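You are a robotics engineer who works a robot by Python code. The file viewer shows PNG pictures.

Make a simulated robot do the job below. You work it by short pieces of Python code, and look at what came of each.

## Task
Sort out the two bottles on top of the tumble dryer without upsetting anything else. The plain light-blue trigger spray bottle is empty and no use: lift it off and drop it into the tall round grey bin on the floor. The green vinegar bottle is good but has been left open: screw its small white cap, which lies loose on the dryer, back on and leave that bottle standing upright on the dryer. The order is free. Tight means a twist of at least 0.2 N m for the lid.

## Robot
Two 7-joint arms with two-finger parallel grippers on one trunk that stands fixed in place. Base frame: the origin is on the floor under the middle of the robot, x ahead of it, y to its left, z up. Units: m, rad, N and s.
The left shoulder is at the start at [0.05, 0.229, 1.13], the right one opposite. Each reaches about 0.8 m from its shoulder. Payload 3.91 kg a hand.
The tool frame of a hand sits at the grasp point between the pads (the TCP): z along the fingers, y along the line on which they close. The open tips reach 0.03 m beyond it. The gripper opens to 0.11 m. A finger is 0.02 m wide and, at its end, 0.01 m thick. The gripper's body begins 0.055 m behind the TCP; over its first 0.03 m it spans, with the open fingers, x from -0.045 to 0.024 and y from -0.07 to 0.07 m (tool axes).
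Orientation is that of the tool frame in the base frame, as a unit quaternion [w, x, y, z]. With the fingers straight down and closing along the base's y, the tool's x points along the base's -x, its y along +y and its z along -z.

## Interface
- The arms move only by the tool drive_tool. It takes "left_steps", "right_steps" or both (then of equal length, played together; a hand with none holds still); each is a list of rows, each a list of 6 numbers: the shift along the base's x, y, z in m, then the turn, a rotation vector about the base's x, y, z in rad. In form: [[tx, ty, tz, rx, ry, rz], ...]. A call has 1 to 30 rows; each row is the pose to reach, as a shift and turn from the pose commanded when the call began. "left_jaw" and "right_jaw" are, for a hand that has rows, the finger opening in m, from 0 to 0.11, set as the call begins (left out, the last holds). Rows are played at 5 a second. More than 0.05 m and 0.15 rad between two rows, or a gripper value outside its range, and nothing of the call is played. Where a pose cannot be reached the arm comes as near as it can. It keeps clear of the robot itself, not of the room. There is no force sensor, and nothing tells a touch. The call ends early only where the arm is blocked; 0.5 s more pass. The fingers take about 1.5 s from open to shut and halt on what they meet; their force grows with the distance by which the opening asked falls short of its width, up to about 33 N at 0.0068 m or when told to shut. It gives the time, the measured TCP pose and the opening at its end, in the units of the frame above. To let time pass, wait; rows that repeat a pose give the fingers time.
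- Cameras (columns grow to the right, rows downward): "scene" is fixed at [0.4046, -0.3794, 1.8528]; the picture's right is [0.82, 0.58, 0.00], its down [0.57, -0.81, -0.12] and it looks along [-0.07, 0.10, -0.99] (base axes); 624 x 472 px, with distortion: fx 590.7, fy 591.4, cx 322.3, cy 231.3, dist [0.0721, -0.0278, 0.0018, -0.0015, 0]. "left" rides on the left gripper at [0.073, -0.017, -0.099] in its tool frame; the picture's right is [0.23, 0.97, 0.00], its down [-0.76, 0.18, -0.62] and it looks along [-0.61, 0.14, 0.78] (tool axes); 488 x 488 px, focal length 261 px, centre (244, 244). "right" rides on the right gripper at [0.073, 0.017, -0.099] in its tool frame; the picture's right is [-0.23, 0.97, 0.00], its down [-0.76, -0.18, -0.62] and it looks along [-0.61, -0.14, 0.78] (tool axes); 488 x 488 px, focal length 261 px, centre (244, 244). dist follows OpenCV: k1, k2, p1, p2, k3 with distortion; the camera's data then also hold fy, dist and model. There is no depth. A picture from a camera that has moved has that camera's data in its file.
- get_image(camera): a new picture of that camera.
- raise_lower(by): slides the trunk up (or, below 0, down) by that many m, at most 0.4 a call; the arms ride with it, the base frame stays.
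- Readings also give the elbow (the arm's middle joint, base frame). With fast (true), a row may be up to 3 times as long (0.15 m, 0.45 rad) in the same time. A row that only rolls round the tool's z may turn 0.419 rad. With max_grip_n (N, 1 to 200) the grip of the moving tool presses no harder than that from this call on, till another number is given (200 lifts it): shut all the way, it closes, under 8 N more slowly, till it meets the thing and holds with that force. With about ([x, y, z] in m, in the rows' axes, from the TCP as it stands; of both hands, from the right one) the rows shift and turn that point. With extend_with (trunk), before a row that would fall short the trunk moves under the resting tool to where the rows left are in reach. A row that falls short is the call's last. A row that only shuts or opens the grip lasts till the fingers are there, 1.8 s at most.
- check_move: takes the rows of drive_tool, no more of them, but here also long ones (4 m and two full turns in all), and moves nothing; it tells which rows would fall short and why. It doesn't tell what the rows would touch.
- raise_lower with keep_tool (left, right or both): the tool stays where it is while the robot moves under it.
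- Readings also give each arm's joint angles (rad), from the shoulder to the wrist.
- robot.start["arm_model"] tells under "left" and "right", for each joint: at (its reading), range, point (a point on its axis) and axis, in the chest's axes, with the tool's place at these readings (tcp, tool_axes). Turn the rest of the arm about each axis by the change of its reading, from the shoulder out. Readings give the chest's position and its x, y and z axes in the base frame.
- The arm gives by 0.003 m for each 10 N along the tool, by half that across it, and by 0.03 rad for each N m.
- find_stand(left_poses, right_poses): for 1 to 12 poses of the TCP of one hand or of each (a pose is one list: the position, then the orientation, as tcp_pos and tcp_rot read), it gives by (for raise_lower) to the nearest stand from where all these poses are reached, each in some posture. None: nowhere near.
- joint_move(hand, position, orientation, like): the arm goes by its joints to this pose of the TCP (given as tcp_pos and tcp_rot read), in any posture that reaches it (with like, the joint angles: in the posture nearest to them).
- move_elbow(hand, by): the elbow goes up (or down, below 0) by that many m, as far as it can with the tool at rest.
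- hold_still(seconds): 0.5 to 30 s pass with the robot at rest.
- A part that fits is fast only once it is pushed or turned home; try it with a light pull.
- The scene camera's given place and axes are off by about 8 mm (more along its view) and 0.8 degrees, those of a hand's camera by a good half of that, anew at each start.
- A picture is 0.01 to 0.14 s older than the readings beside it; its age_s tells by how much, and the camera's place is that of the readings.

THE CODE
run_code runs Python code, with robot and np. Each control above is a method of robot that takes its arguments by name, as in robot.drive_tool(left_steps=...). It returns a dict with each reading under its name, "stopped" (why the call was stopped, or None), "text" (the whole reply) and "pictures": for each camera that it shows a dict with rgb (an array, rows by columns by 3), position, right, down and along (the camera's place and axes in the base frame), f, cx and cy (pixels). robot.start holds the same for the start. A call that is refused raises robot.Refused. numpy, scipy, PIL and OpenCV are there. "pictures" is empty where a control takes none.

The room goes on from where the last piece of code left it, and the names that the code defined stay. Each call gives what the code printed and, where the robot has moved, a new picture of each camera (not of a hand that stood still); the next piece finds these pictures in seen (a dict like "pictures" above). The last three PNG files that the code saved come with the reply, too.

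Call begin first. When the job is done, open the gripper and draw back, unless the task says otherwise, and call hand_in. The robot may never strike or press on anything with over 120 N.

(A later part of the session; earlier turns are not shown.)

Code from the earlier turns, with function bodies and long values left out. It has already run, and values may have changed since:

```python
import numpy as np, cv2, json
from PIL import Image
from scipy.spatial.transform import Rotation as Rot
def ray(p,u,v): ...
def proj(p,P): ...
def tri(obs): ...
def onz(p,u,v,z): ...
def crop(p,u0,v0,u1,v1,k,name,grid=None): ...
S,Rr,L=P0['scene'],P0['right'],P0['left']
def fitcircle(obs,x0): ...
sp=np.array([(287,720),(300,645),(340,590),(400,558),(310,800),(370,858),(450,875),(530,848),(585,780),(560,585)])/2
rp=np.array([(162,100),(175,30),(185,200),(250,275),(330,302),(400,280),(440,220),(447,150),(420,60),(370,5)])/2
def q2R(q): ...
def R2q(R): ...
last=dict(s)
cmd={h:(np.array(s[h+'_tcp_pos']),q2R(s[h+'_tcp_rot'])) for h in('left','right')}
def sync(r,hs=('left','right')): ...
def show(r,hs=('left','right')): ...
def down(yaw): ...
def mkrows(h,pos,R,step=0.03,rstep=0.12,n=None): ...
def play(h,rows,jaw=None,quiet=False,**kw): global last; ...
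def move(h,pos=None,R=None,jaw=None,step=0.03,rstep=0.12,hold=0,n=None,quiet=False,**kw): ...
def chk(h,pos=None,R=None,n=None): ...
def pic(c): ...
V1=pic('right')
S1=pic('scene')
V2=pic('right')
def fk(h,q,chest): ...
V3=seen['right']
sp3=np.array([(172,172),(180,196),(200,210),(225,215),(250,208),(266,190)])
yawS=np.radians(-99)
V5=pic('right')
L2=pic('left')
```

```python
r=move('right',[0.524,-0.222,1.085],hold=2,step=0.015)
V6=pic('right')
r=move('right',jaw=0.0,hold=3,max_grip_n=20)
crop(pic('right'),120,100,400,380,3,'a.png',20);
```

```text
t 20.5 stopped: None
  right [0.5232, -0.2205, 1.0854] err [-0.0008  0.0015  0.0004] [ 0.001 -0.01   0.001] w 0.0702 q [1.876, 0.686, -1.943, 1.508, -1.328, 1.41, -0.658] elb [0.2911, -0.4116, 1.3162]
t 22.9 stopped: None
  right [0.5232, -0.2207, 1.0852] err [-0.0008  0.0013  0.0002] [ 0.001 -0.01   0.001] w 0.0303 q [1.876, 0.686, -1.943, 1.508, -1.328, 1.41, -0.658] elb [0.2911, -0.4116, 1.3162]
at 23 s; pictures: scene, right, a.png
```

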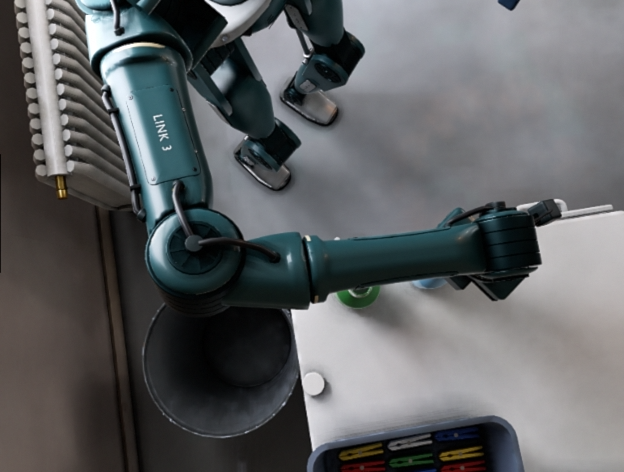

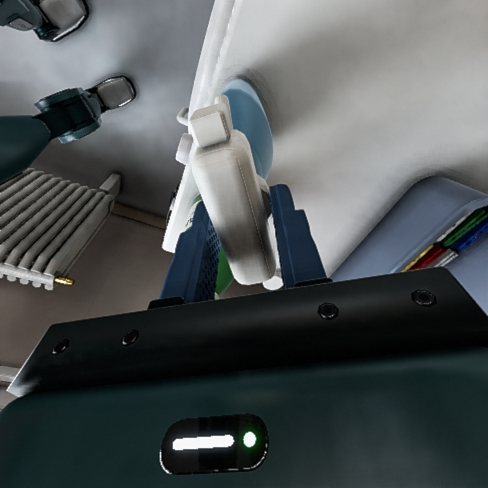

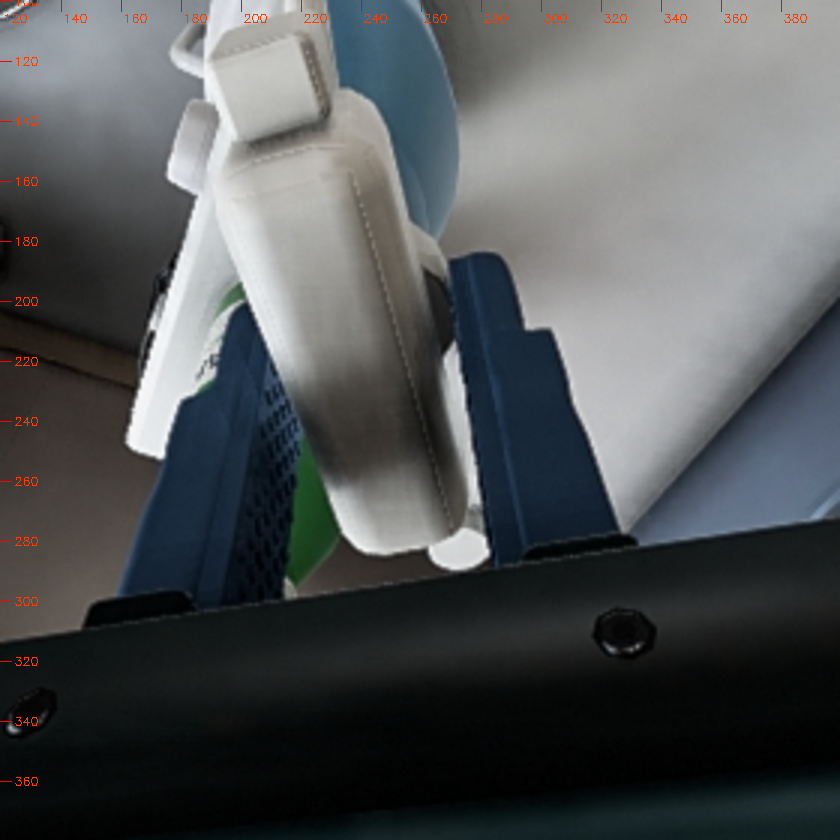

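```python
r=move('right',jaw=0.05,hold=2)
r=move('right',[0.524,-0.222,1.073],hold=1,step=0.01)
r=move('right',jaw=0.0,hold=3,max_grip_n=25)
r=move('right',[0.524,-0.222,1.12],hold=1,step=0.012)
crop(pic('left'),0,60,240,300,4,'b.png',20);
```

```text
t 24.1 stopped: None
  right [0.5232, -0.2206, 1.0852] err [-0.0008  0.0014  0.0002] [ 0.001 -0.01   0.001] w 0.0505 q [1.876, 0.686, -1.943, 1.508, -1.328, 1.41, -0.658] elb [0.2911, -0.4116, 1.3162]
t 24.9 stopped: None
  right [0.5236, -0.2201, 1.0739] err [-0.0004  0.0019  0.0009] [ 0.001 -0.01   0.001] w 0.0505 q [1.854, 0.681, -1.948, 1.504, -1.342, 1.389, -0.654] elb [0.2946, -0.409, 1.3107]
t 26.4 stopped: None
  right [0.5237, -0.2201, 1.0738] err [-0.0003  0.0019  0.0008] [-0.002 -0.01   0.001] w 0.0306 q [1.854, 0.681, -1.948, 1.504, -1.344, 1.388, -0.654] elb [0.2946, -0.409, 1.3107]
t 27.6 stopped: None
  right [0.5226, -0.2206, 1.1181] err [-0.0014  0.0014 -0.0019] [-0.001 -0.011  0.001] w 0.0321 q [1.923, 0.681, -1.922, 1.496, -1.295, 1.466, -0.663] elb [0.2878, -0.4119, 1.3319]
at 28 s; pictures: scene, right, b.png
```

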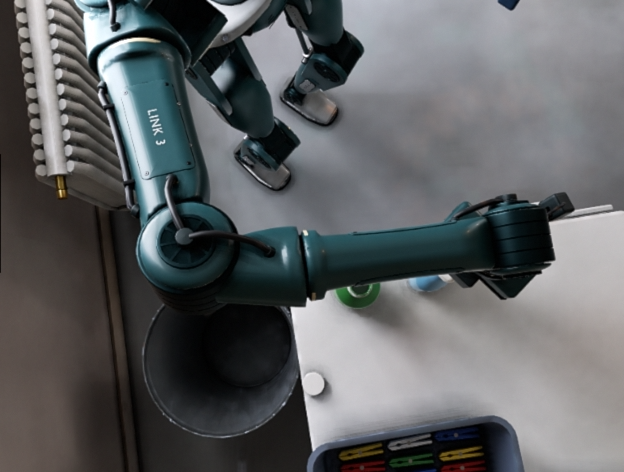

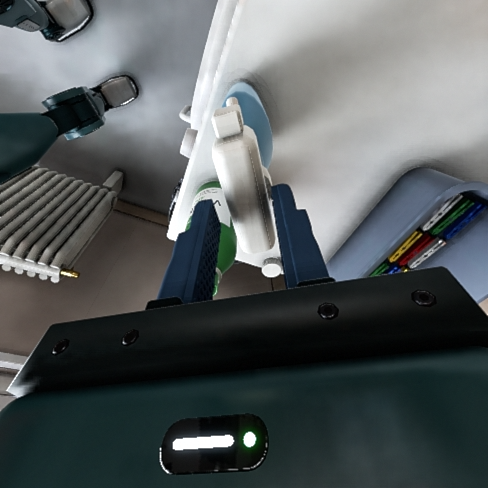

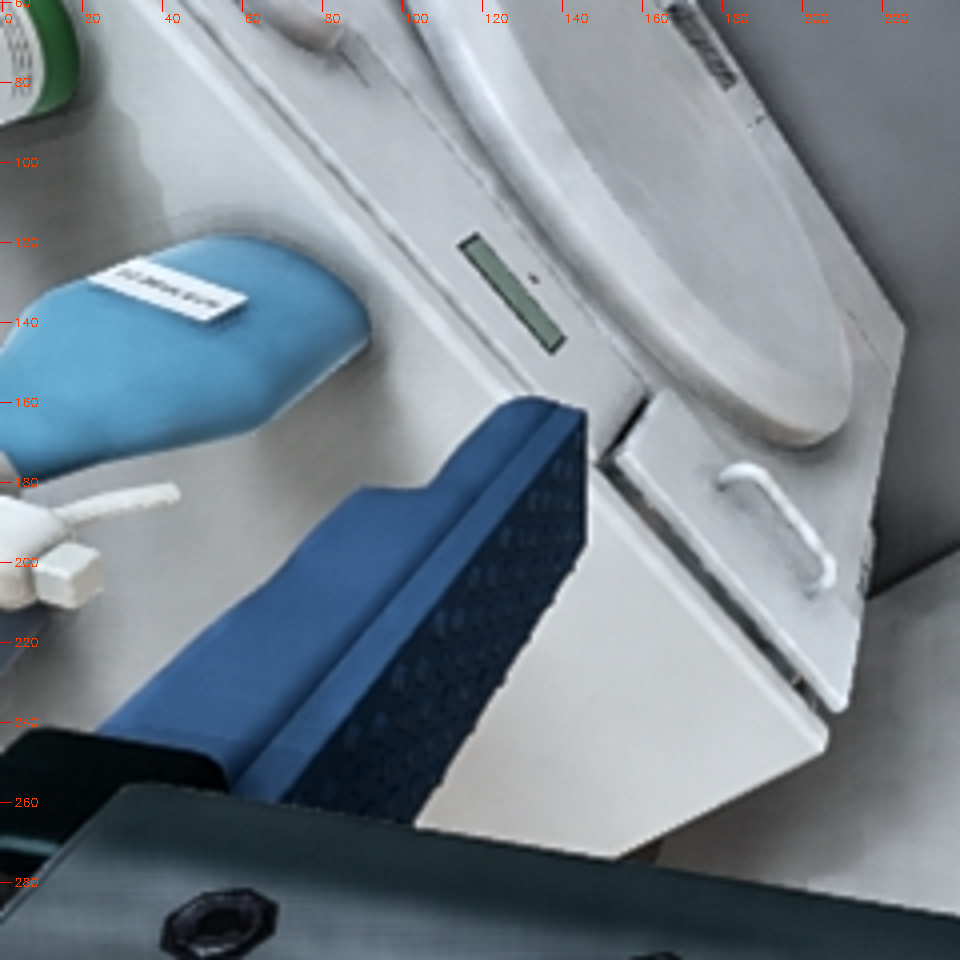

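```python
V7=pic('right');L3=pic('left')
print(last['text'])
crop(V7,150,60,350,320,4,'a.png',20);
print(L2['position'],L3['position'],L2['along'],L3['along'])
print('nozzle now',tri([(V7,227,122),(L3,17,205)]))
print('nozzle V6',onz(V6,208,128,1.082))
crop(pic('scene'),380,180,580,330,5,'b.png',20);
```

```text
time: 27.6
left_tcp_pos: [0.3803, 0.0794, 1.2618]
left_tcp_rot: [-0.001, 0.0, 1.0, 0.0]
left_grip_width: 0.11
left_joint angles: [2.276, 0.487, -1.768, 1.782, -0.937, 1.597, -1.901]
left_elbow: [0.2683, 0.357, 1.4323]
right_tcp_pos: [0.5226, -0.2206, 1.1181]
right_tcp_rot: [0.004, 0.76, 0.65, 0.004]
right_grip_width: 0.0321
right_joint angles: [1.923, 0.681, -1.922, 1.496, -1.295, 1.466, -0.663]
right_elbow: [0.2878, -0.4119, 1.3319]
right joints allow a turn about the tool's z of: [3.84, -2.269]
trunk travel left (down, up): [-0.47, 0.033]
chest position: [-0.0, 0.0006, 1.2512]
chest axes: [[1.0, 0.0, 0.0001], [0.0, 1.0, -0.0002], [-0.0001, 0.0002, 1.0]]
[0.3056 0.0608 1.3605] [0.3056 0.0607 1.3601] [ 0.6077  0.141  -0.7816] [ 0.6078  0.1413 -0.7814]
nozzle now (array([ 0.531 , -0.1776,  1.0755]), [0.0, 0.0])
nozzle V6 [ 0.5286 -0.1697  1.082 ]
at 28 s; pictures: a.png, b.png
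```

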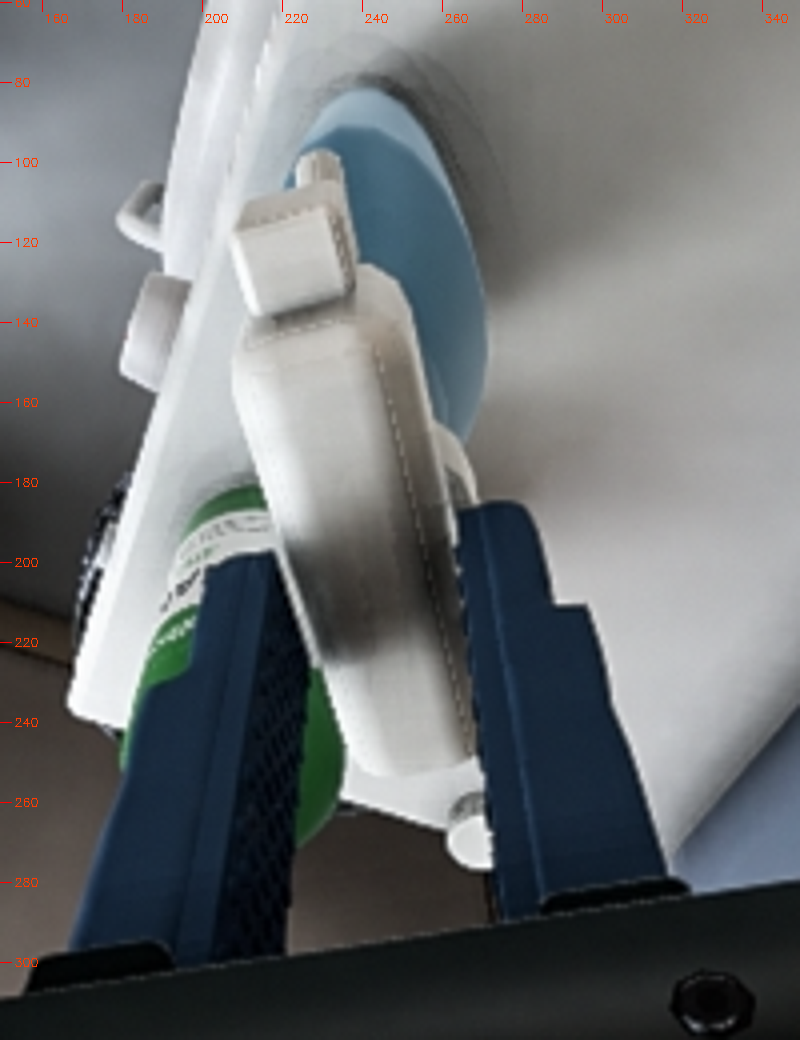

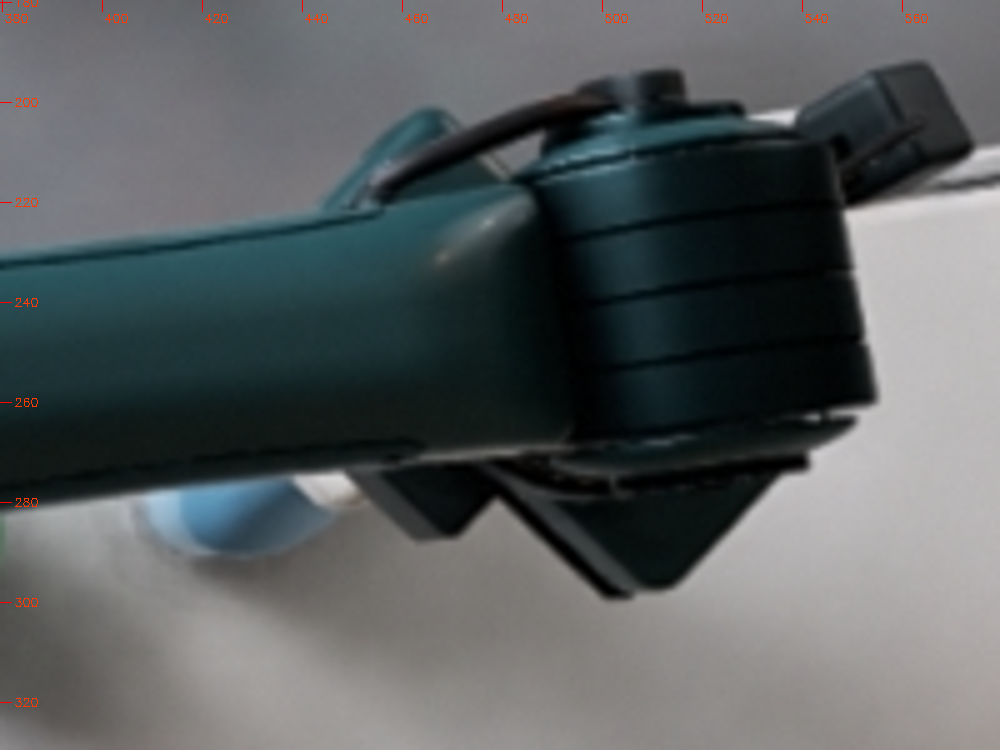

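```python
r=robot.hold_still(seconds=0.5);show(r,('right',))
V8=pic('right')
a=crop(V6,150,60,350,320,3,'a.png',20);b=crop(seen['right'],150,60,350,320,3,'a.png',20);c=crop(V8,150,60,350,320,3,'a.png',20)
Image.fromarray(np.hstack([a,b,c])).save('a.png')
```

```text
t 28.4 stopped: None
  right [0.5228, -0.2208, 1.1179] err [-0.0012  0.0012 -0.0021] [ 0.001 -0.01   0.001] w 0.0234 q [1.923, 0.681, -1.922, 1.496, -1.297, 1.466, -0.663] elb [0.2878, -0.4119, 1.3319]
at 28 s; pictures: scene, right, a.png
```

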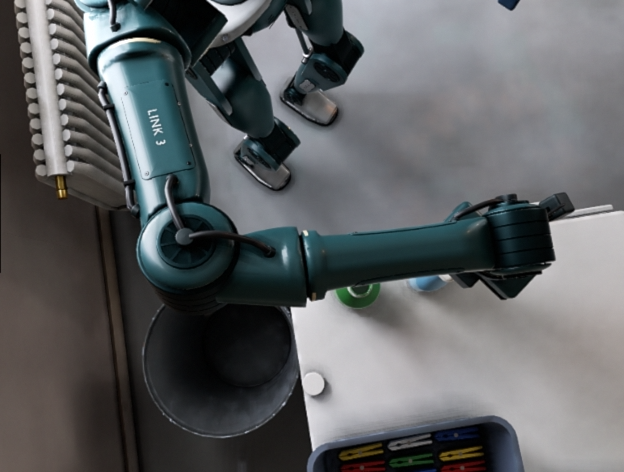

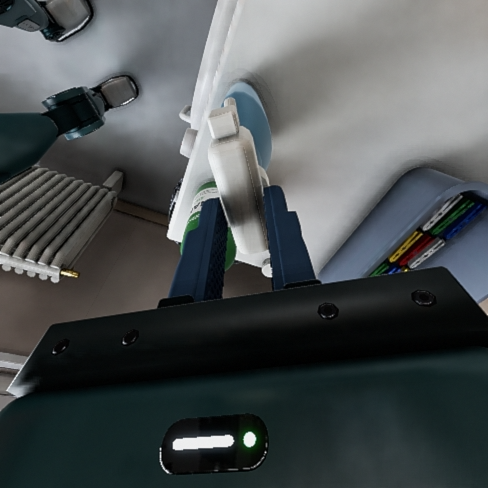

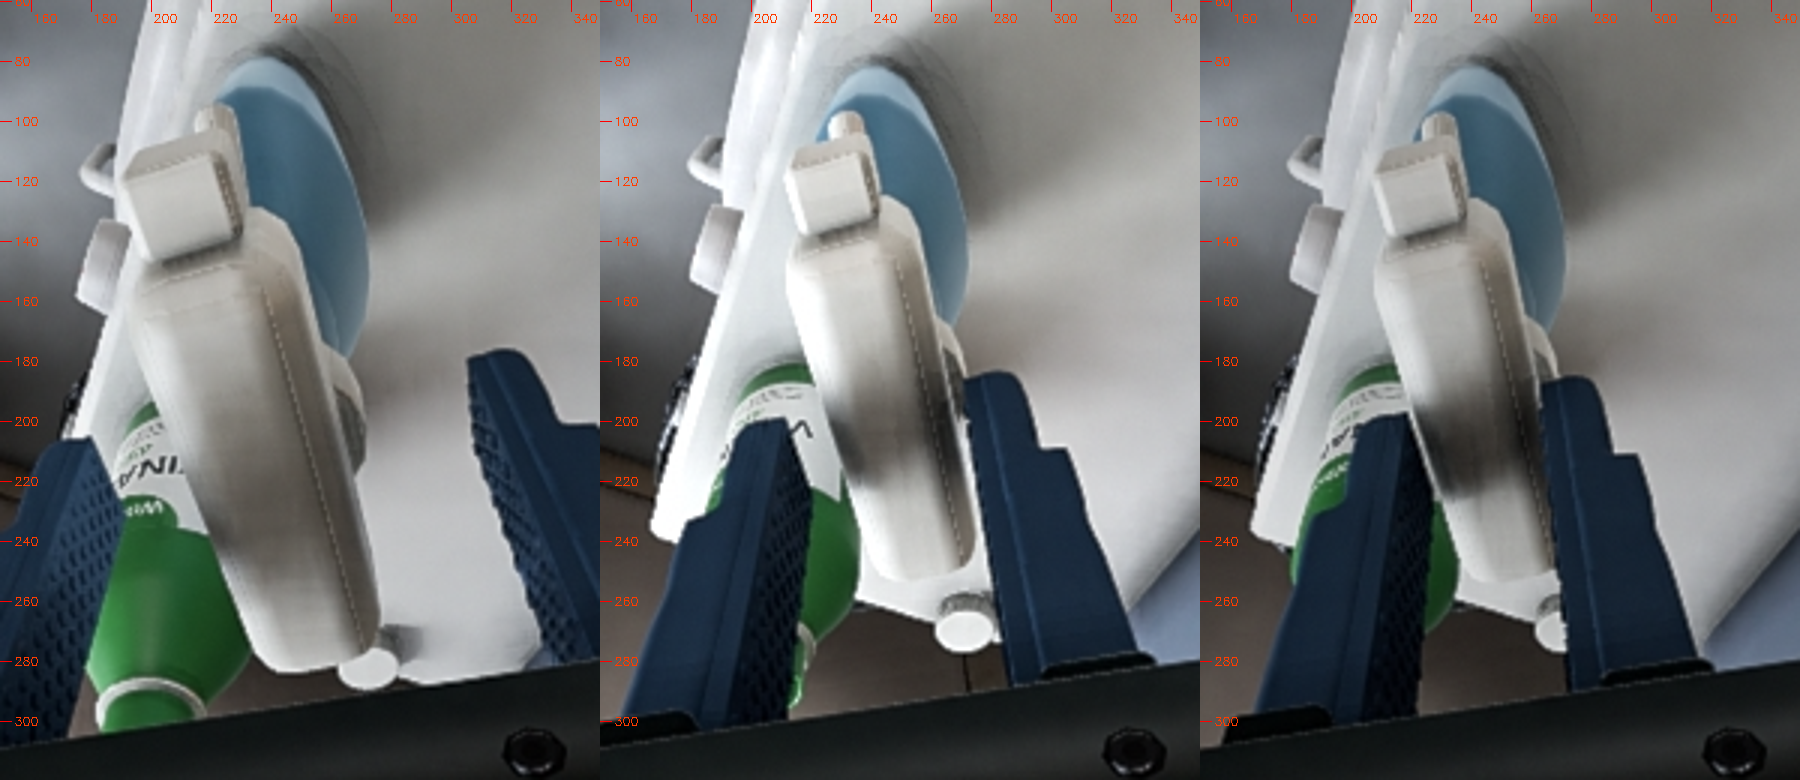

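```python
r=move('right',jaw=0.055,hold=2)
V9=pic('right');L4=pic('left')
r=move('right',[0.523,-0.228,1.097],hold=1,step=0.01)
r=move('right',jaw=0.0,hold=3,max_grip_n=200)
for i in range(3):
    r=robot.hold_still(seconds=0.5);print(r['time'],r['right_grip_width'])
V10=pic('right')
r=move('right',[0.523,-0.228,1.107],hold=1,step=0.005)
for i in range(2):
    r=robot.hold_still(seconds=0.5);print(r['time'],r['right_grip_width'])
V11=pic('right')
Image.fromarray(np.hstack([crop(v,150,60,350,320,3,'a.png',20) for v in (V9,V10,V11)])).save('a.png')
```

```text
t 29.6 stopped: None
  right [0.5228, -0.2207, 1.1179] err [-0.0012  0.0013 -0.0021] [ 0.001 -0.01   0.001] w 0.0552 q [1.923, 0.681, -1.922, 1.496, -1.297, 1.466, -0.663] elb [0.2878, -0.4119, 1.3319]
t 30.6 stopped: None
  right [0.523, -0.2272, 1.0945] err [ 0.      0.0008 -0.0025] [-0.002 -0.01   0.001] w 0.0552 q [1.885, 0.7, -1.936, 1.504, -1.326, 1.428, -0.674] elb [0.2883, -0.4093, 1.3194]
t 32.2 stopped: None
  right [0.523, -0.2272, 1.0946] err [ 0.      0.0008 -0.0024] [-0.002 -0.01   0.001] w 0.0233 q [1.885, 0.7, -1.936, 1.506, -1.326, 1.428, -0.674] elb [0.2883, -0.4168, 1.3209]
32.7 0.0233
33.2 0.0233
33.7 0.0233
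t 34.7 stopped: None
  right [0.522, -0.2254, 1.1071] err [-0.001   0.0026  0.0001] [-0.002 -0.01   0.001] w 0.0233 q [1.902, 0.698, -1.925, 1.506, -1.316, 1.45, -0.67] elb [0.2876, -0.4161, 1.3252]
35.2 0.0233
35.7 0.0233
at 36 s; pictures: scene, right, a.png
```

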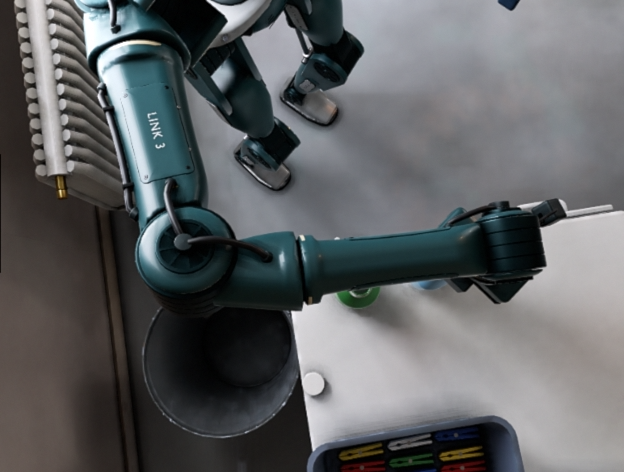

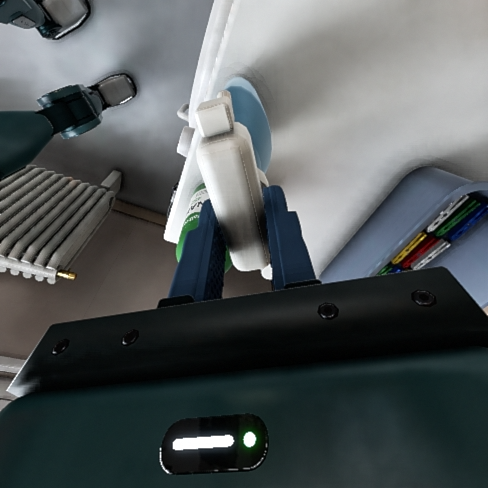

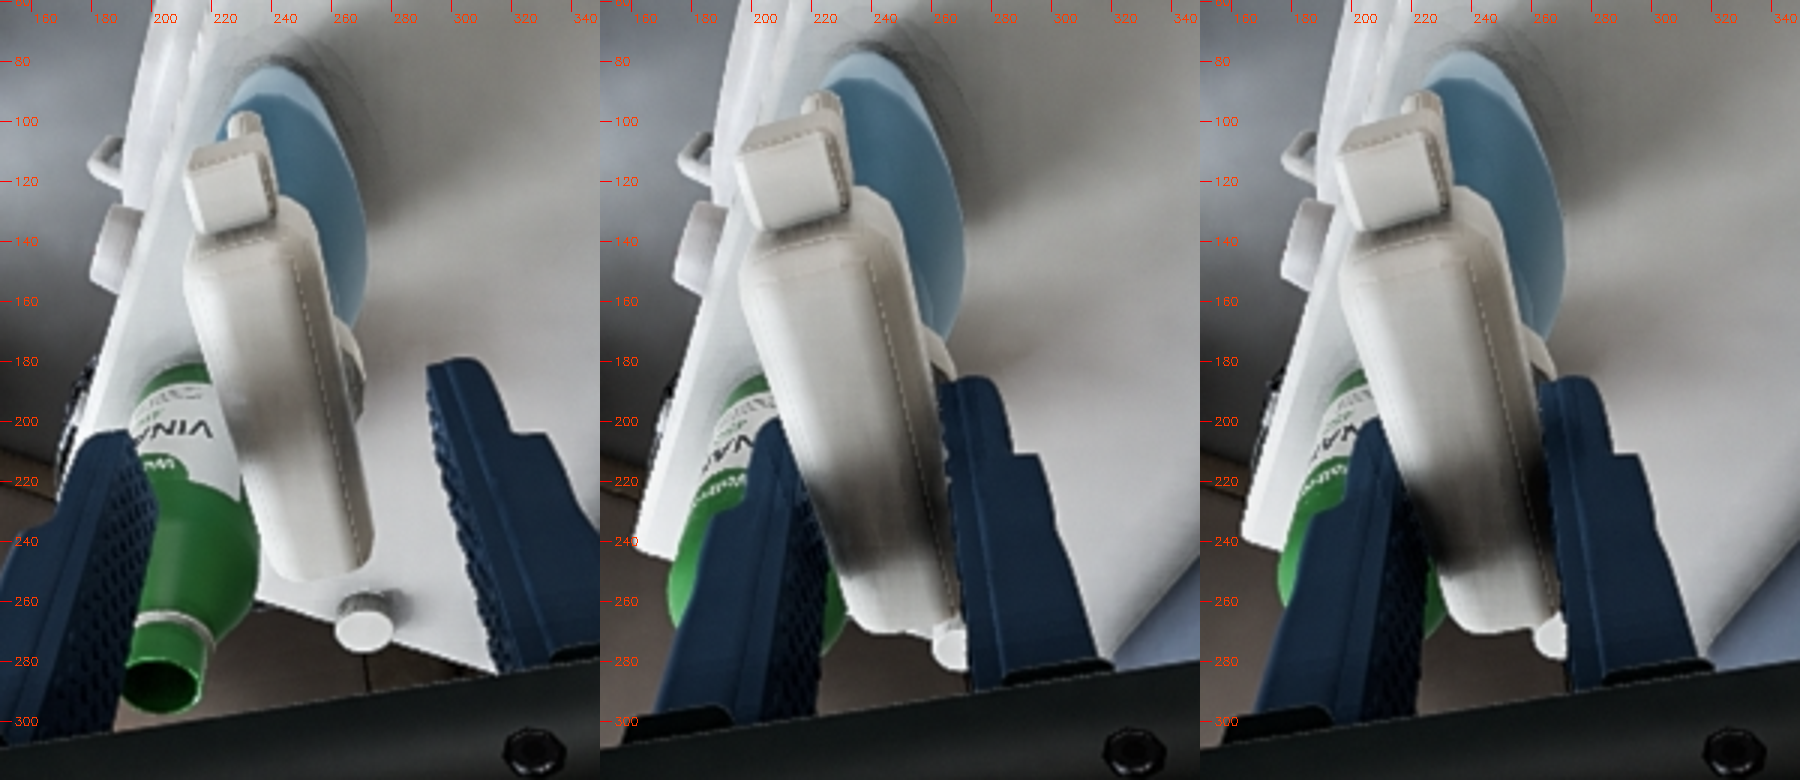

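```python
r=move('right',[0.515,-0.22,1.27],step=0.025)
r=move('right',[0.38,-0.20,1.28],step=0.025)
print(r['right_grip_width'])
chk('right',[0.29,-0.35,1.26])
```

```text
t 37.6 stopped: None
  right [0.5134, -0.2185, 1.269] err [-0.0016  0.0015 -0.001 ] [-0.002 -0.01   0.004] w 0.0233 q [2.143, 0.609, -1.813, 1.309, -1.152, 1.775, -0.731] elb [0.2733, -0.3874, 1.3887]
t 39.3 stopped: None
  right [0.3791, -0.2001, 1.2777] err [-0.0009 -0.0001 -0.0023] [-0.002 -0.001  0.004] w 0.0233 q [2.313, 0.826, -1.768, 1.866, -0.991, 1.766, -0.37] elb [0.2181, -0.4421, 1.3988]
0.0233
every row is in reach
at 39 s; pictures: scene, right
```

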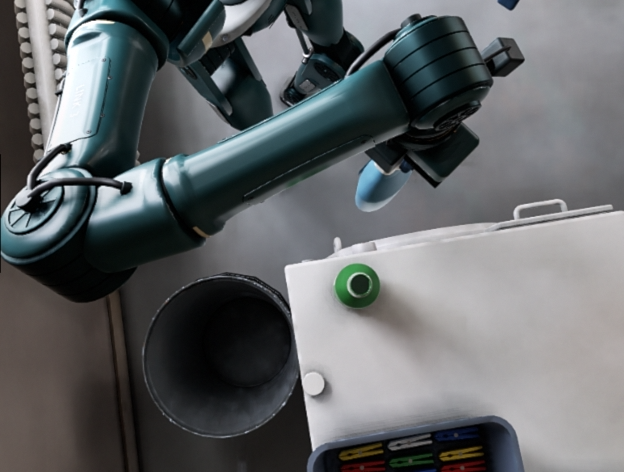

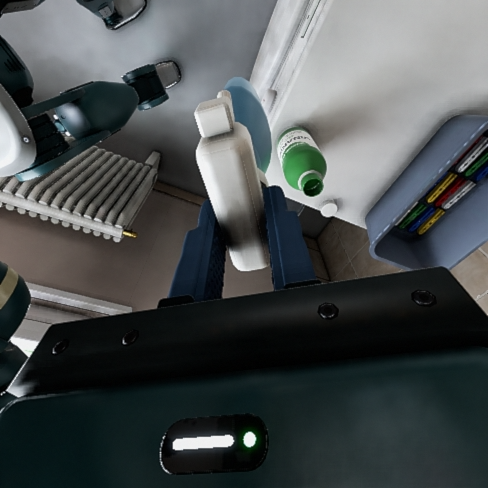

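```python
def wall(p): return (p[0]+0.206)*0.735+(p[1]+0.608)*0.678
r=move('right',[0.31,-0.34,1.28],step=0.025); print(wall(r['right_elbow']))
r=move('right',[0.29,-0.48,1.26],step=0.025); print(wall(r['right_elbow']))
r=move('right',[0.28,-0.605,1.15],step=0.025); print(wall(r['right_elbow']))
```

```text
t 41.1 stopped: None
  right [0.3084, -0.3376, 1.2804] err [-0.0016  0.0024  0.0004] [ 0.001 -0.002  0.004] w 0.0233 q [2.522, 1.288, -1.85, 2.025, -1.033, 2.016, -0.593] elb [0.1134, -0.5212, 1.3331]
0.2936094
t 42.0 stopped: None
  right [0.3044, -0.3846, 1.2698] err [0.0144 0.0954 0.0098] [-0.002 -0.001  0.004] w 0.0233 q [2.92, 1.37, -2.299, 1.997, -1.096, 2.021, -0.773] elb [0.0796, -0.5283, 1.324]
0.2639526
t 42.5 stopped: None
  right [0.3051, -0.3855, 1.2704] err [0.0251 0.2195 0.1204] [-0.002 -0.001  0.004] w 0.0233 q [2.915, 1.374, -2.297, 1.997, -1.103, 2.021, -0.777] elb [0.0799, -0.5294, 1.3223]
0.2634273
at 42 s; pictures: scene, right
```

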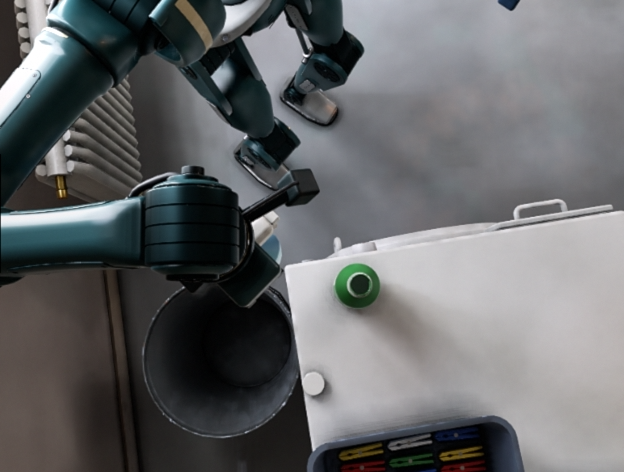

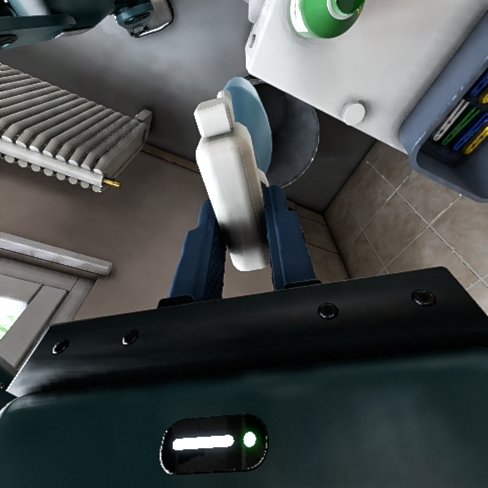

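```python
print(last['text'])
sync(last,('right',))
class Short(Exception): pass
def play(h,rows,jaw=None,quiet=False,tol=0.012,**kw):
    global last
    a={h+'_steps':rows}
    if jaw is not None: a[h+'_jaw']=jaw
    r=robot.drive_tool(**a,**kw); last=r
    p0,R0=cmd[h]; cmd[h]=(p0+np.array(rows[-1][:3]),Rot.from_rotvec(rows[-1][3:])*R0)
    e=np.linalg.norm(np.array(r[h+'_tcp_pos'])-cmd[h][0]); er=(q2R(r[h+'_tcp_rot'])*cmd[h][1].inv()).magnitude()
    bad=r['stopped'] or e>tol or er>0.08 or 'short' in r['text']
    if not quiet or bad: show(r,(h,))
    if bad:
        print(r['text']); sync(r,(h,)); raise Short()
    return r
chk('right',[0.30,-0.39,1.17])
chk('right',[0.29,-0.45,1.15])
```

```text
time: 42.5
left_tcp_pos: [0.3805, 0.0792, 1.2618]
left_tcp_rot: [-0.001, 0.0, 1.0, 0.0]
left_grip_width: 0.11
left_joint angles: [2.276, 0.487, -1.766, 1.78, -0.937, 1.597, -1.901]
left_elbow: [0.2677, 0.3571, 1.4331]
right_tcp_pos: [0.3051, -0.3855, 1.2704]
right_tcp_rot: [0.001, 0.759, 0.651, 0.0]
right_grip_width: 0.0233
right_joint angles: [2.915, 1.374, -2.297, 1.997, -1.103, 2.021, -0.777]
right_elbow: [0.0799, -0.5294, 1.3223]
right hand out of reach, approached as far as the arm can: row 1 (row 1: joint 1, 6 at its end (1 is at the shoulder); short by 0.021 m and 0.0 rad)
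right joints allow a turn about the tool's z of: [3.665, -2.094]
trunk travel left (down, up): [-0.47, 0.033]
chest position: [-0.0006, 0.0003, 1.2507]
chest axes: [[1.0, 0.0, -0.0001], [0.0, 1.0, 0.0001], [0.0001, -0.0001, 1.0]]
every row is in reach
right hand would fall short: row 1, 2, 3, 4, 5 (row 1: joint 1, 6 at its end (1 is at the shoulder); short by 0.017 m and 0.0 rad; another posture of the arm reaches the last pose; with extend_with the robot looks for a place from which the rows are in reach)
at 42 s; pictures: scene
```

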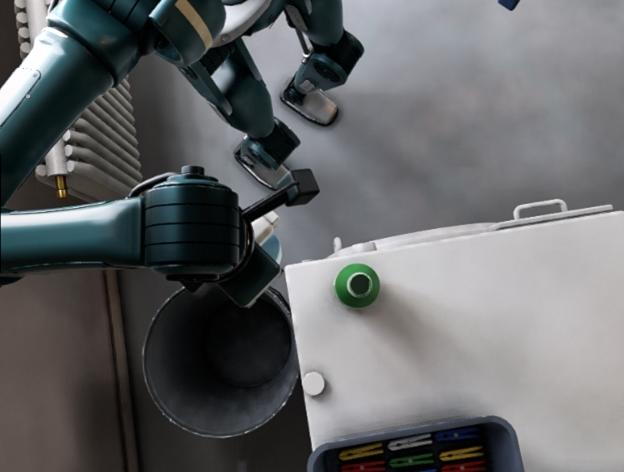

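```python
r=move('right',[0.305,-0.385,1.15],step=0.025)
r=robot.move_elbow(hand='right',by=-0.06);show(r,('right',));print(r['text'])
chk('right',[0.28,-0.605,1.10])
```

```text
t 43.8 stopped: None
  right [0.3032, -0.3838, 1.1502] err [-0.0018  0.0012  0.0002] [0. 0. 0.] w 0.0233 q [2.714, 1.613, -2.356, 2.208, -1.386, 1.876, -0.775] elb [0.0635, -0.5386, 1.2474]
t 44.3 stopped: None
  right [0.3022, -0.3848, 1.1499] err [-0.0028  0.0002 -0.0001] [0. 0. 0.] w 0.0233 q [2.714, 1.611, -2.356, 2.208, -1.384, 1.878, -0.775] elb [0.0627, -0.5396, 1.2452]
time: 44.3
left_tcp_pos: [0.3805, 0.0792, 1.2619]
left_tcp_rot: [-0.001, 0.0, 1.0, 0.0]
left_grip_width: 0.11
left_joint angles: [2.276, 0.487, -1.766, 1.78, -0.937, 1.597, -1.901]
left_elbow: [0.2677, 0.3571, 1.4331]
right_tcp_pos: [0.3022, -0.3848, 1.1499]
right_tcp_rot: [0.001, 0.759, 0.651, 0.0]
right_grip_width: 0.0233
right_joint angles: [2.714, 1.611, -2.356, 2.208, -1.384, 1.878, -0.775]
right_elbow: [0.0627, -0.5396, 1.2452]
right hand out of reach, approached as far as the arm can: row 1
trunk travel left (down, up): [-0.471, 0.032]
chest position: [-0.0007, 0.0004, 1.2507]
chest axes: [[1.0, 0.0, 0.0], [0.0, 1.0, 0.0], [0.0, 0.0, 1.0]]
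every row is in reach
at 44 s; pictures: scene, right
```

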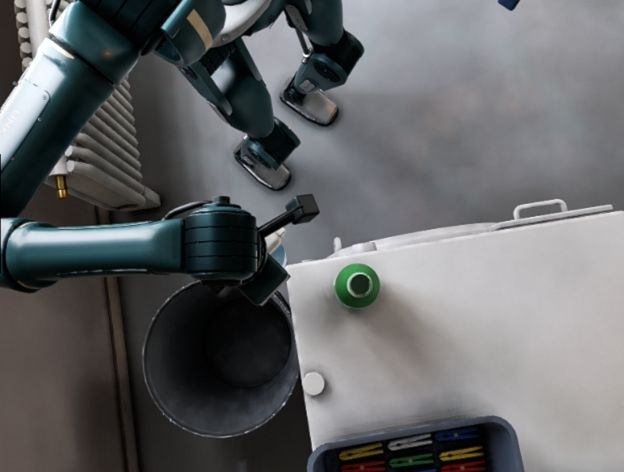

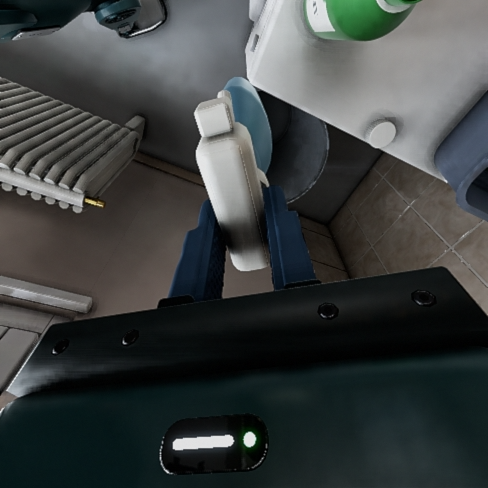

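```python
sync(last,('right',)); r=robot.hold_still(seconds=0.5); sync(r)
Va=pic('right')
r=move('right',[0.28,-0.605,1.12],step=0.025); print(wall(r['right_elbow']))
Vb=pic('right')
crop(Va,0,100,200,350,4,'a.png',20);crop(Vb,0,0,488,330,2,'b.png',20);
```

```text
t 47.0 stopped: None
  right [0.2806, -0.6063, 1.1225] err [ 0.0006 -0.0013  0.0025] [ 0.003 -0.     0.   ] w 0.0233 q [2.101, 1.817, -1.77, 1.639, -1.677, 1.895, -1.6] elb [0.001, -0.5331, 1.2155]
0.20292719999999997
at 47 s; pictures: scene, right, a.png, b.png
```

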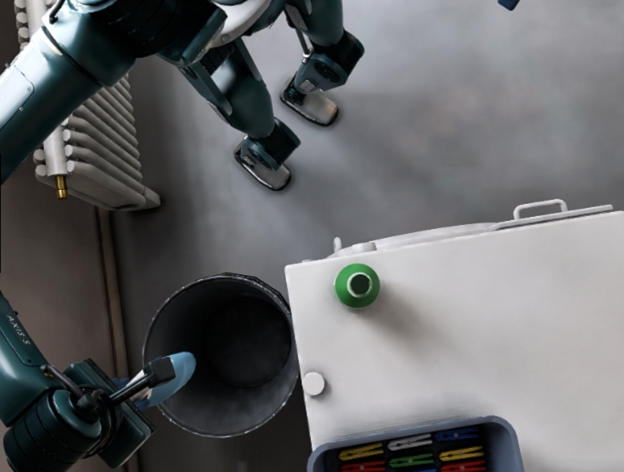

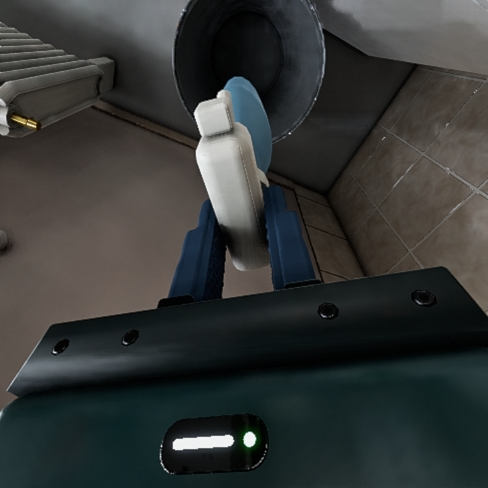

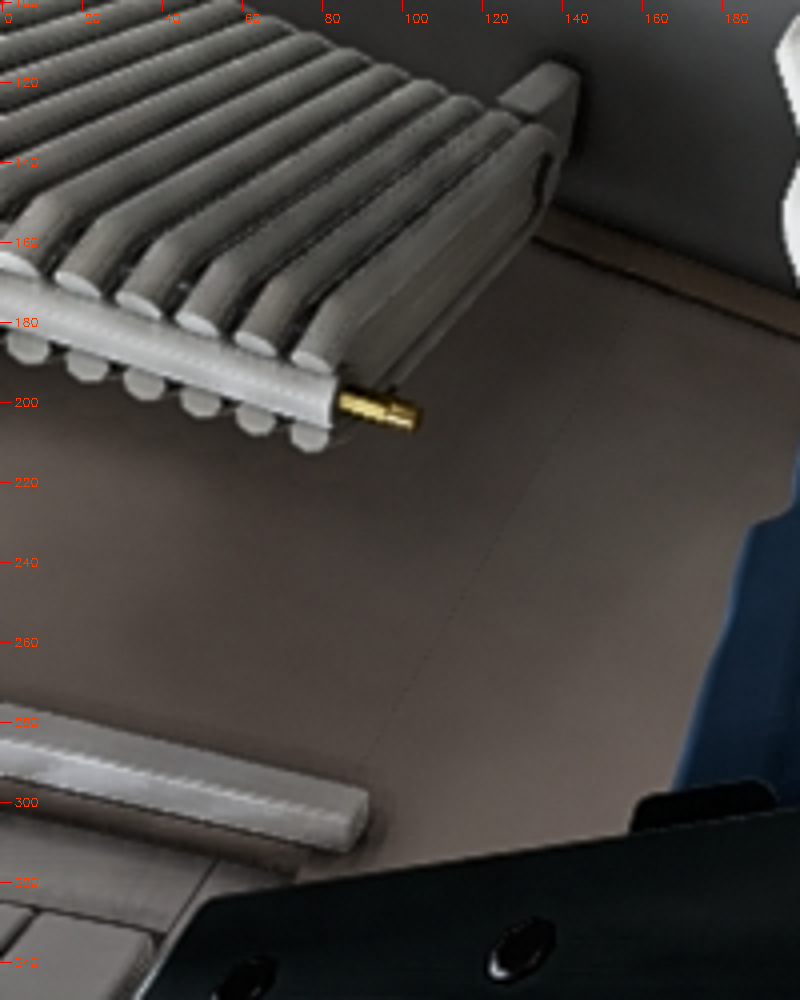

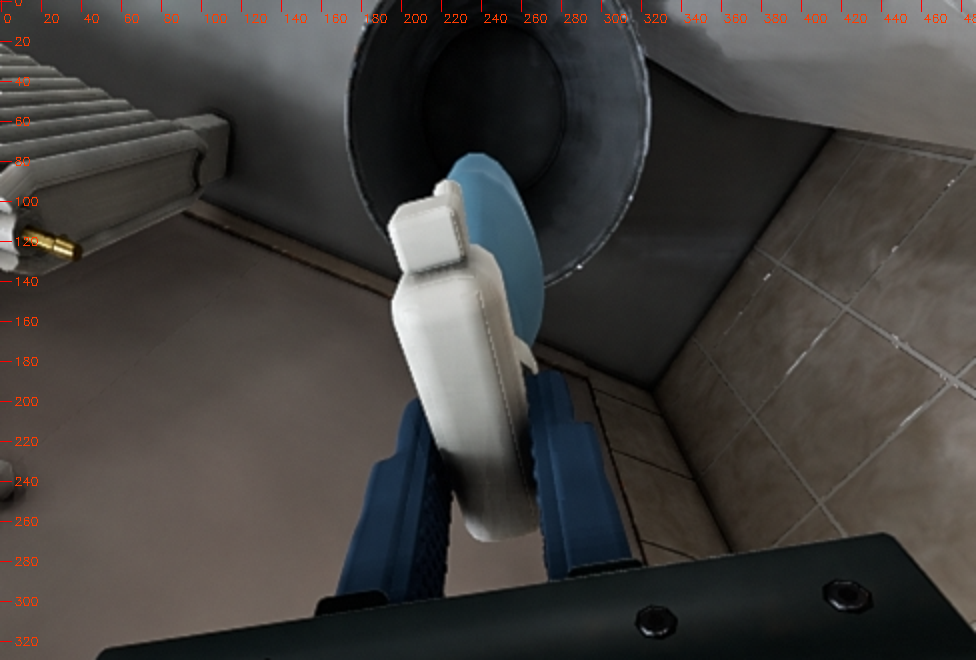

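```python
sill=tri([(Va,88,305),(Vb,3,240)]);valve=tri([(Va,104,204),(Vb,39,126),(S1,62,197)])
print(sill,wall(sill[0]),valve,wall(valve[0]))
bp=np.array([(346,120),(358,50),(358,185),(380,232),(580,267),(625,208),(650,110),(640,40)])/2
print(fitcircle([(S,sp),(Rr,rp),(V3,sp3),(Vb,bp)],[0.3,-0.6,0.6,0.15]))
chk('right',[0.28,-0.605,0.72])
```

```text
(array([-0.1999, -0.6395,  0.8506]), [0.0029, 0.0029]) -0.016873499999999986 (array([-0.176 , -0.5116,  0.5987]), [0.001, 0.002, 0.0025]) 0.08740919999999995
(array([ 0.2879, -0.6024,  0.4576,  0.1857]), array([ 0.3,  1.2,  0.7, -1.6,  0.3,  0.5, -0.3, -1.3, -4. ,  0.3, -1.3,
        0.1, -0.7, -0.4, -0.4,  0.6,  1.3,  2.2,  3.5,  2.3, -0.3,  3.2,
        2. ,  1.5,  1.5,  0.3, -2.7, -3.1, -2.9, -2.1,  0.3, -0.1,  1. ,
        1.4]))
every row is in reach
at 47 s; pictures: scene
```

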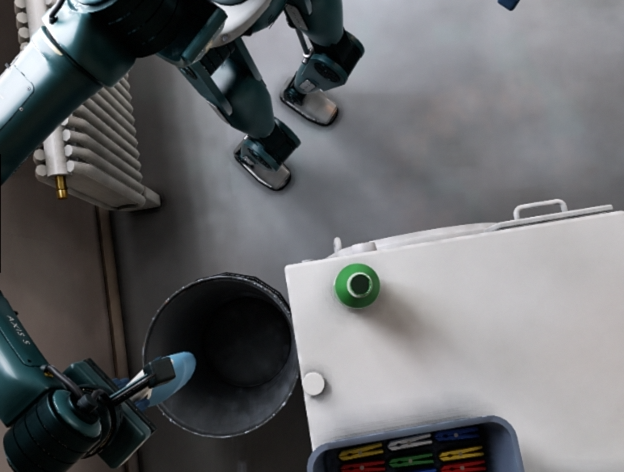

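```python
for z in (1.0,0.88,0.76):
    r=move('right',[0.285,-0.603,z],step=0.025); print(wall(r['right_elbow']))
    if wall(r['right_elbow'])<0.13: break
chk('right',[0.285,-0.603,0.64])
```

```text
t 48.5 stopped: None
  right [0.2853, -0.6041, 0.9991] err [ 0.0003 -0.0011 -0.0009] [0.002 0.001 0.   ] w 0.0233 q [1.997, 1.843, -2.066, 1.635, -1.688, 1.494, -1.592] elb [-0.0026, -0.5295, 1.2139]
0.202722
t 49.8 stopped: None
  right [0.2859, -0.6042, 0.8795] err [ 0.0009 -0.0012 -0.0005] [0.002 0.001 0.   ] w 0.0233 q [1.82, 1.646, -2.41, 1.471, -1.525, 0.979, -1.6] elb [0.0442, -0.5381, 1.2337]
0.23128919999999994
t 51.3 stopped: None
  right [0.287, -0.6049, 0.7591] err [ 0.002  -0.0019 -0.0009] [ 0.003 -0.     0.   ] w 0.0233 q [1.162, 1.281, -2.279, 1.129, -1.018, 0.553, -1.836] elb [0.1395, -0.5251, 1.1978]
0.3101487
every row is in reach
at 51 s; pictures: scene, right
```

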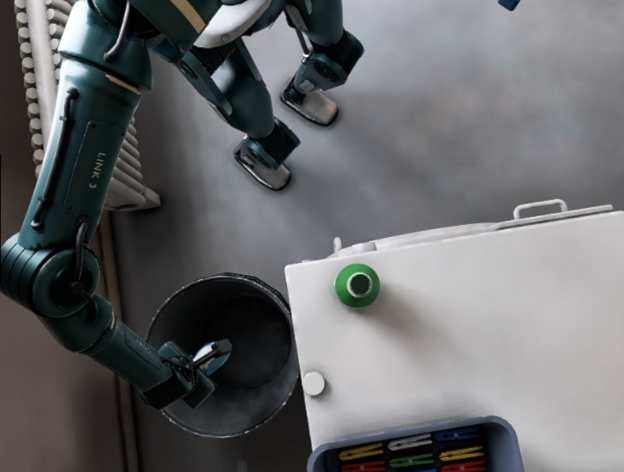

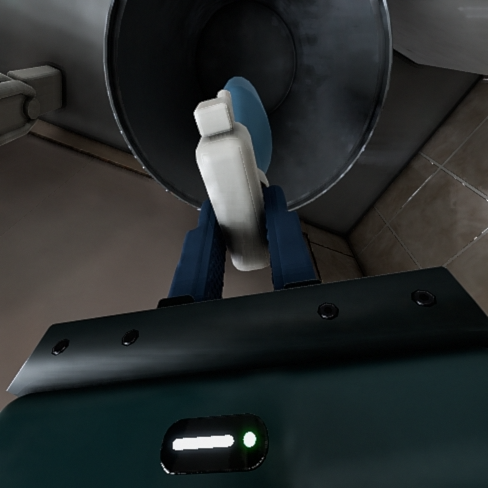

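```python
r=robot.raise_lower(by=-0.12);sync(r);show(r)
r=move('right',[0.285,-0.603,0.55],step=0.02)
```

```text
t 53.3 stopped: None
  left [0.3802, 0.0783, 1.1431] err [0. 0. 0.] [0. 0. 0.] w 0.11 q [2.274, 0.487, -1.77, 1.785, -0.941, 1.592, -1.899] elb [0.2672, 0.3561, 1.3136]
  right [0.2859, -0.6043, 0.6396] err [0. 0. 0.] [0. 0. 0.] w 0.0233 q [1.107, 1.286, -2.204, 1.122, -1.047, 0.565, -1.827] elb [0.1362, -0.5237, 1.0779]
t 54.6 stopped: None
  right [0.2842, -0.6022, 0.55] err [-0.0008  0.0008  0.    ] [ 0.003 -0.     0.   ] w 0.0233 q [0.689, 0.986, -1.962, 0.648, -0.693, 0.565, -2.152] elb [0.1616, -0.4767, 0.9853]
at 55 s; pictures: scene, right, left
```

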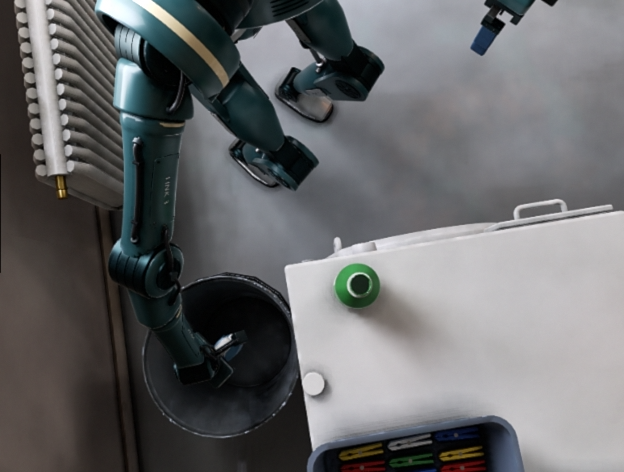

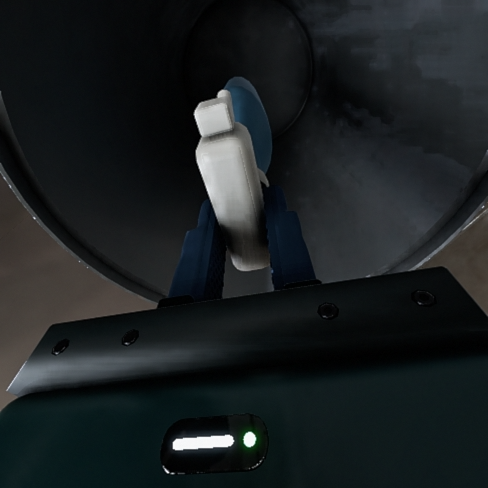

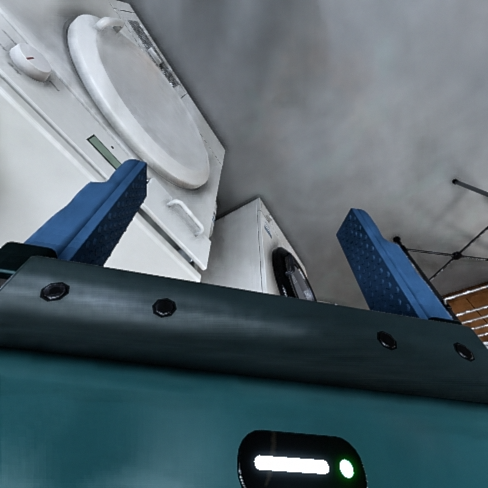

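```python
r=move('right',jaw=0.08,hold=4)
r=robot.hold_still(seconds=1.0)
crop(pic('right'),120,0,400,250,3,'a.png');
r=move('right',[0.285,-0.603,0.75],step=0.03)
```

```text
t 56.6 stopped: None
  right [0.2844, -0.6022, 0.5504] err [-0.0006  0.0008  0.0004] [0.    0.    0.002] w 0.0802 q [0.691, 0.988, -1.963, 0.649, -0.695, 0.564, -2.149] elb [0.1638, -0.4776, 0.9871]
t 59.8 stopped: None
  right [0.2837, -0.6037, 0.751] err [-0.0013 -0.0007  0.001 ] [ 0.001 -0.002  0.002] w 0.0802 q [1.375, 1.613, -2.042, 1.463, -1.477, 0.908, -1.602] elb [0.0518, -0.5394, 1.1253]
at 60 s; pictures: scene, right, a.png
```

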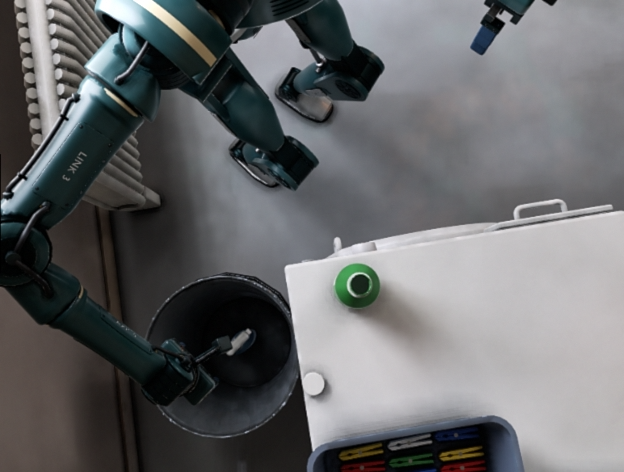

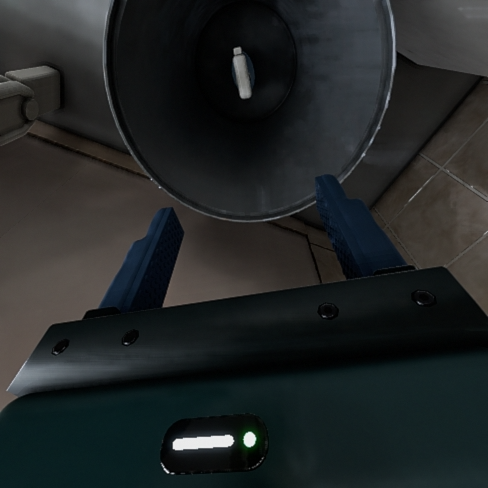

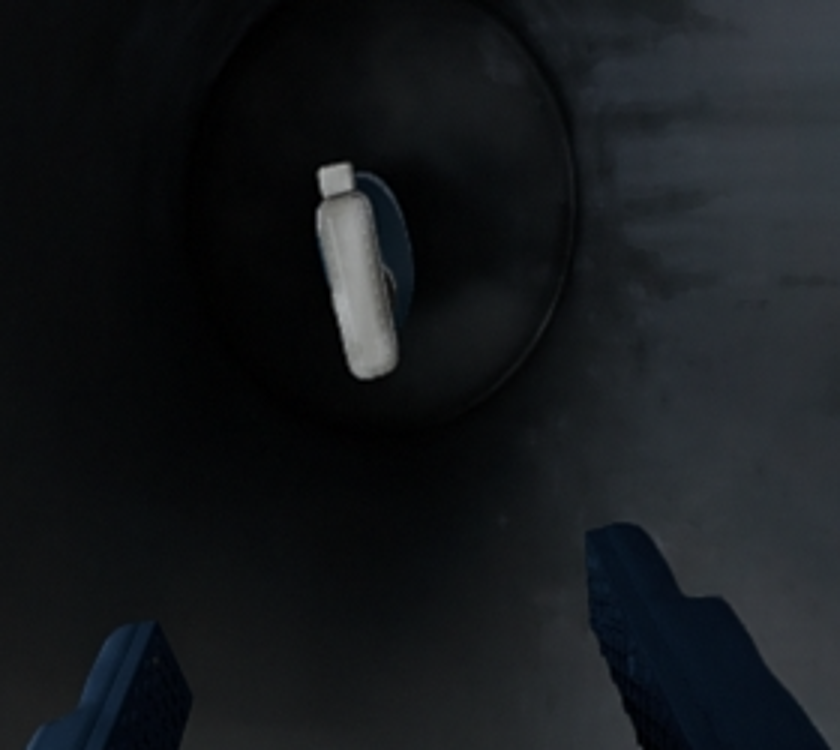

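```python
r=robot.raise_lower(by=0.06);sync(r);show(r)
r=move('right',[0.30,-0.60,0.98],step=0.03);print(wall(r['right_elbow']))
r=move('right',[0.33,-0.58,1.06],step=0.03);print(wall(r['right_elbow']))
yawC=np.radians(-45.5)
chk('right',[0.46,-0.49,1.06],down(yawC))
```

```text
t 61.1 stopped: None
  left [0.3817, 0.079, 1.2014] err [0. 0. 0.] [0. 0. 0.] w 0.11 q [2.272, 0.487, -1.77, 1.787, -0.942, 1.59, -1.899] elb [0.2693, 0.3577, 1.3731]
  right [0.2829, -0.6032, 0.8096] err [0. 0. 0.] [0. 0. 0.] w 0.0802 q [1.354, 1.611, -2.023, 1.461, -1.473, 0.906, -1.606] elb [0.0535, -0.5404, 1.1838]
t 62.7 stopped: None
  right [0.2996, -0.5978, 0.9813] err [-0.0004  0.0022  0.0013] [ 0.    -0.    -0.002] w 0.0802 q [1.492, 1.775, -1.58, 1.635, -1.56, 1.482, -1.559] elb [0.0067, -0.5341, 1.1977]
0.20643869999999997
t 63.8 stopped: None
  right [0.3287, -0.5813, 1.062] err [-0.0013 -0.0013  0.002 ] [ 0.    -0.    -0.002] w 0.0802 q [1.553, 1.682, -1.374, 1.609, -1.562, 1.749, -1.491] elb [0.0364, -0.5391, 1.1969]
0.22487819999999997
every row is in reach
at 64 s; pictures: scene, right, left
```

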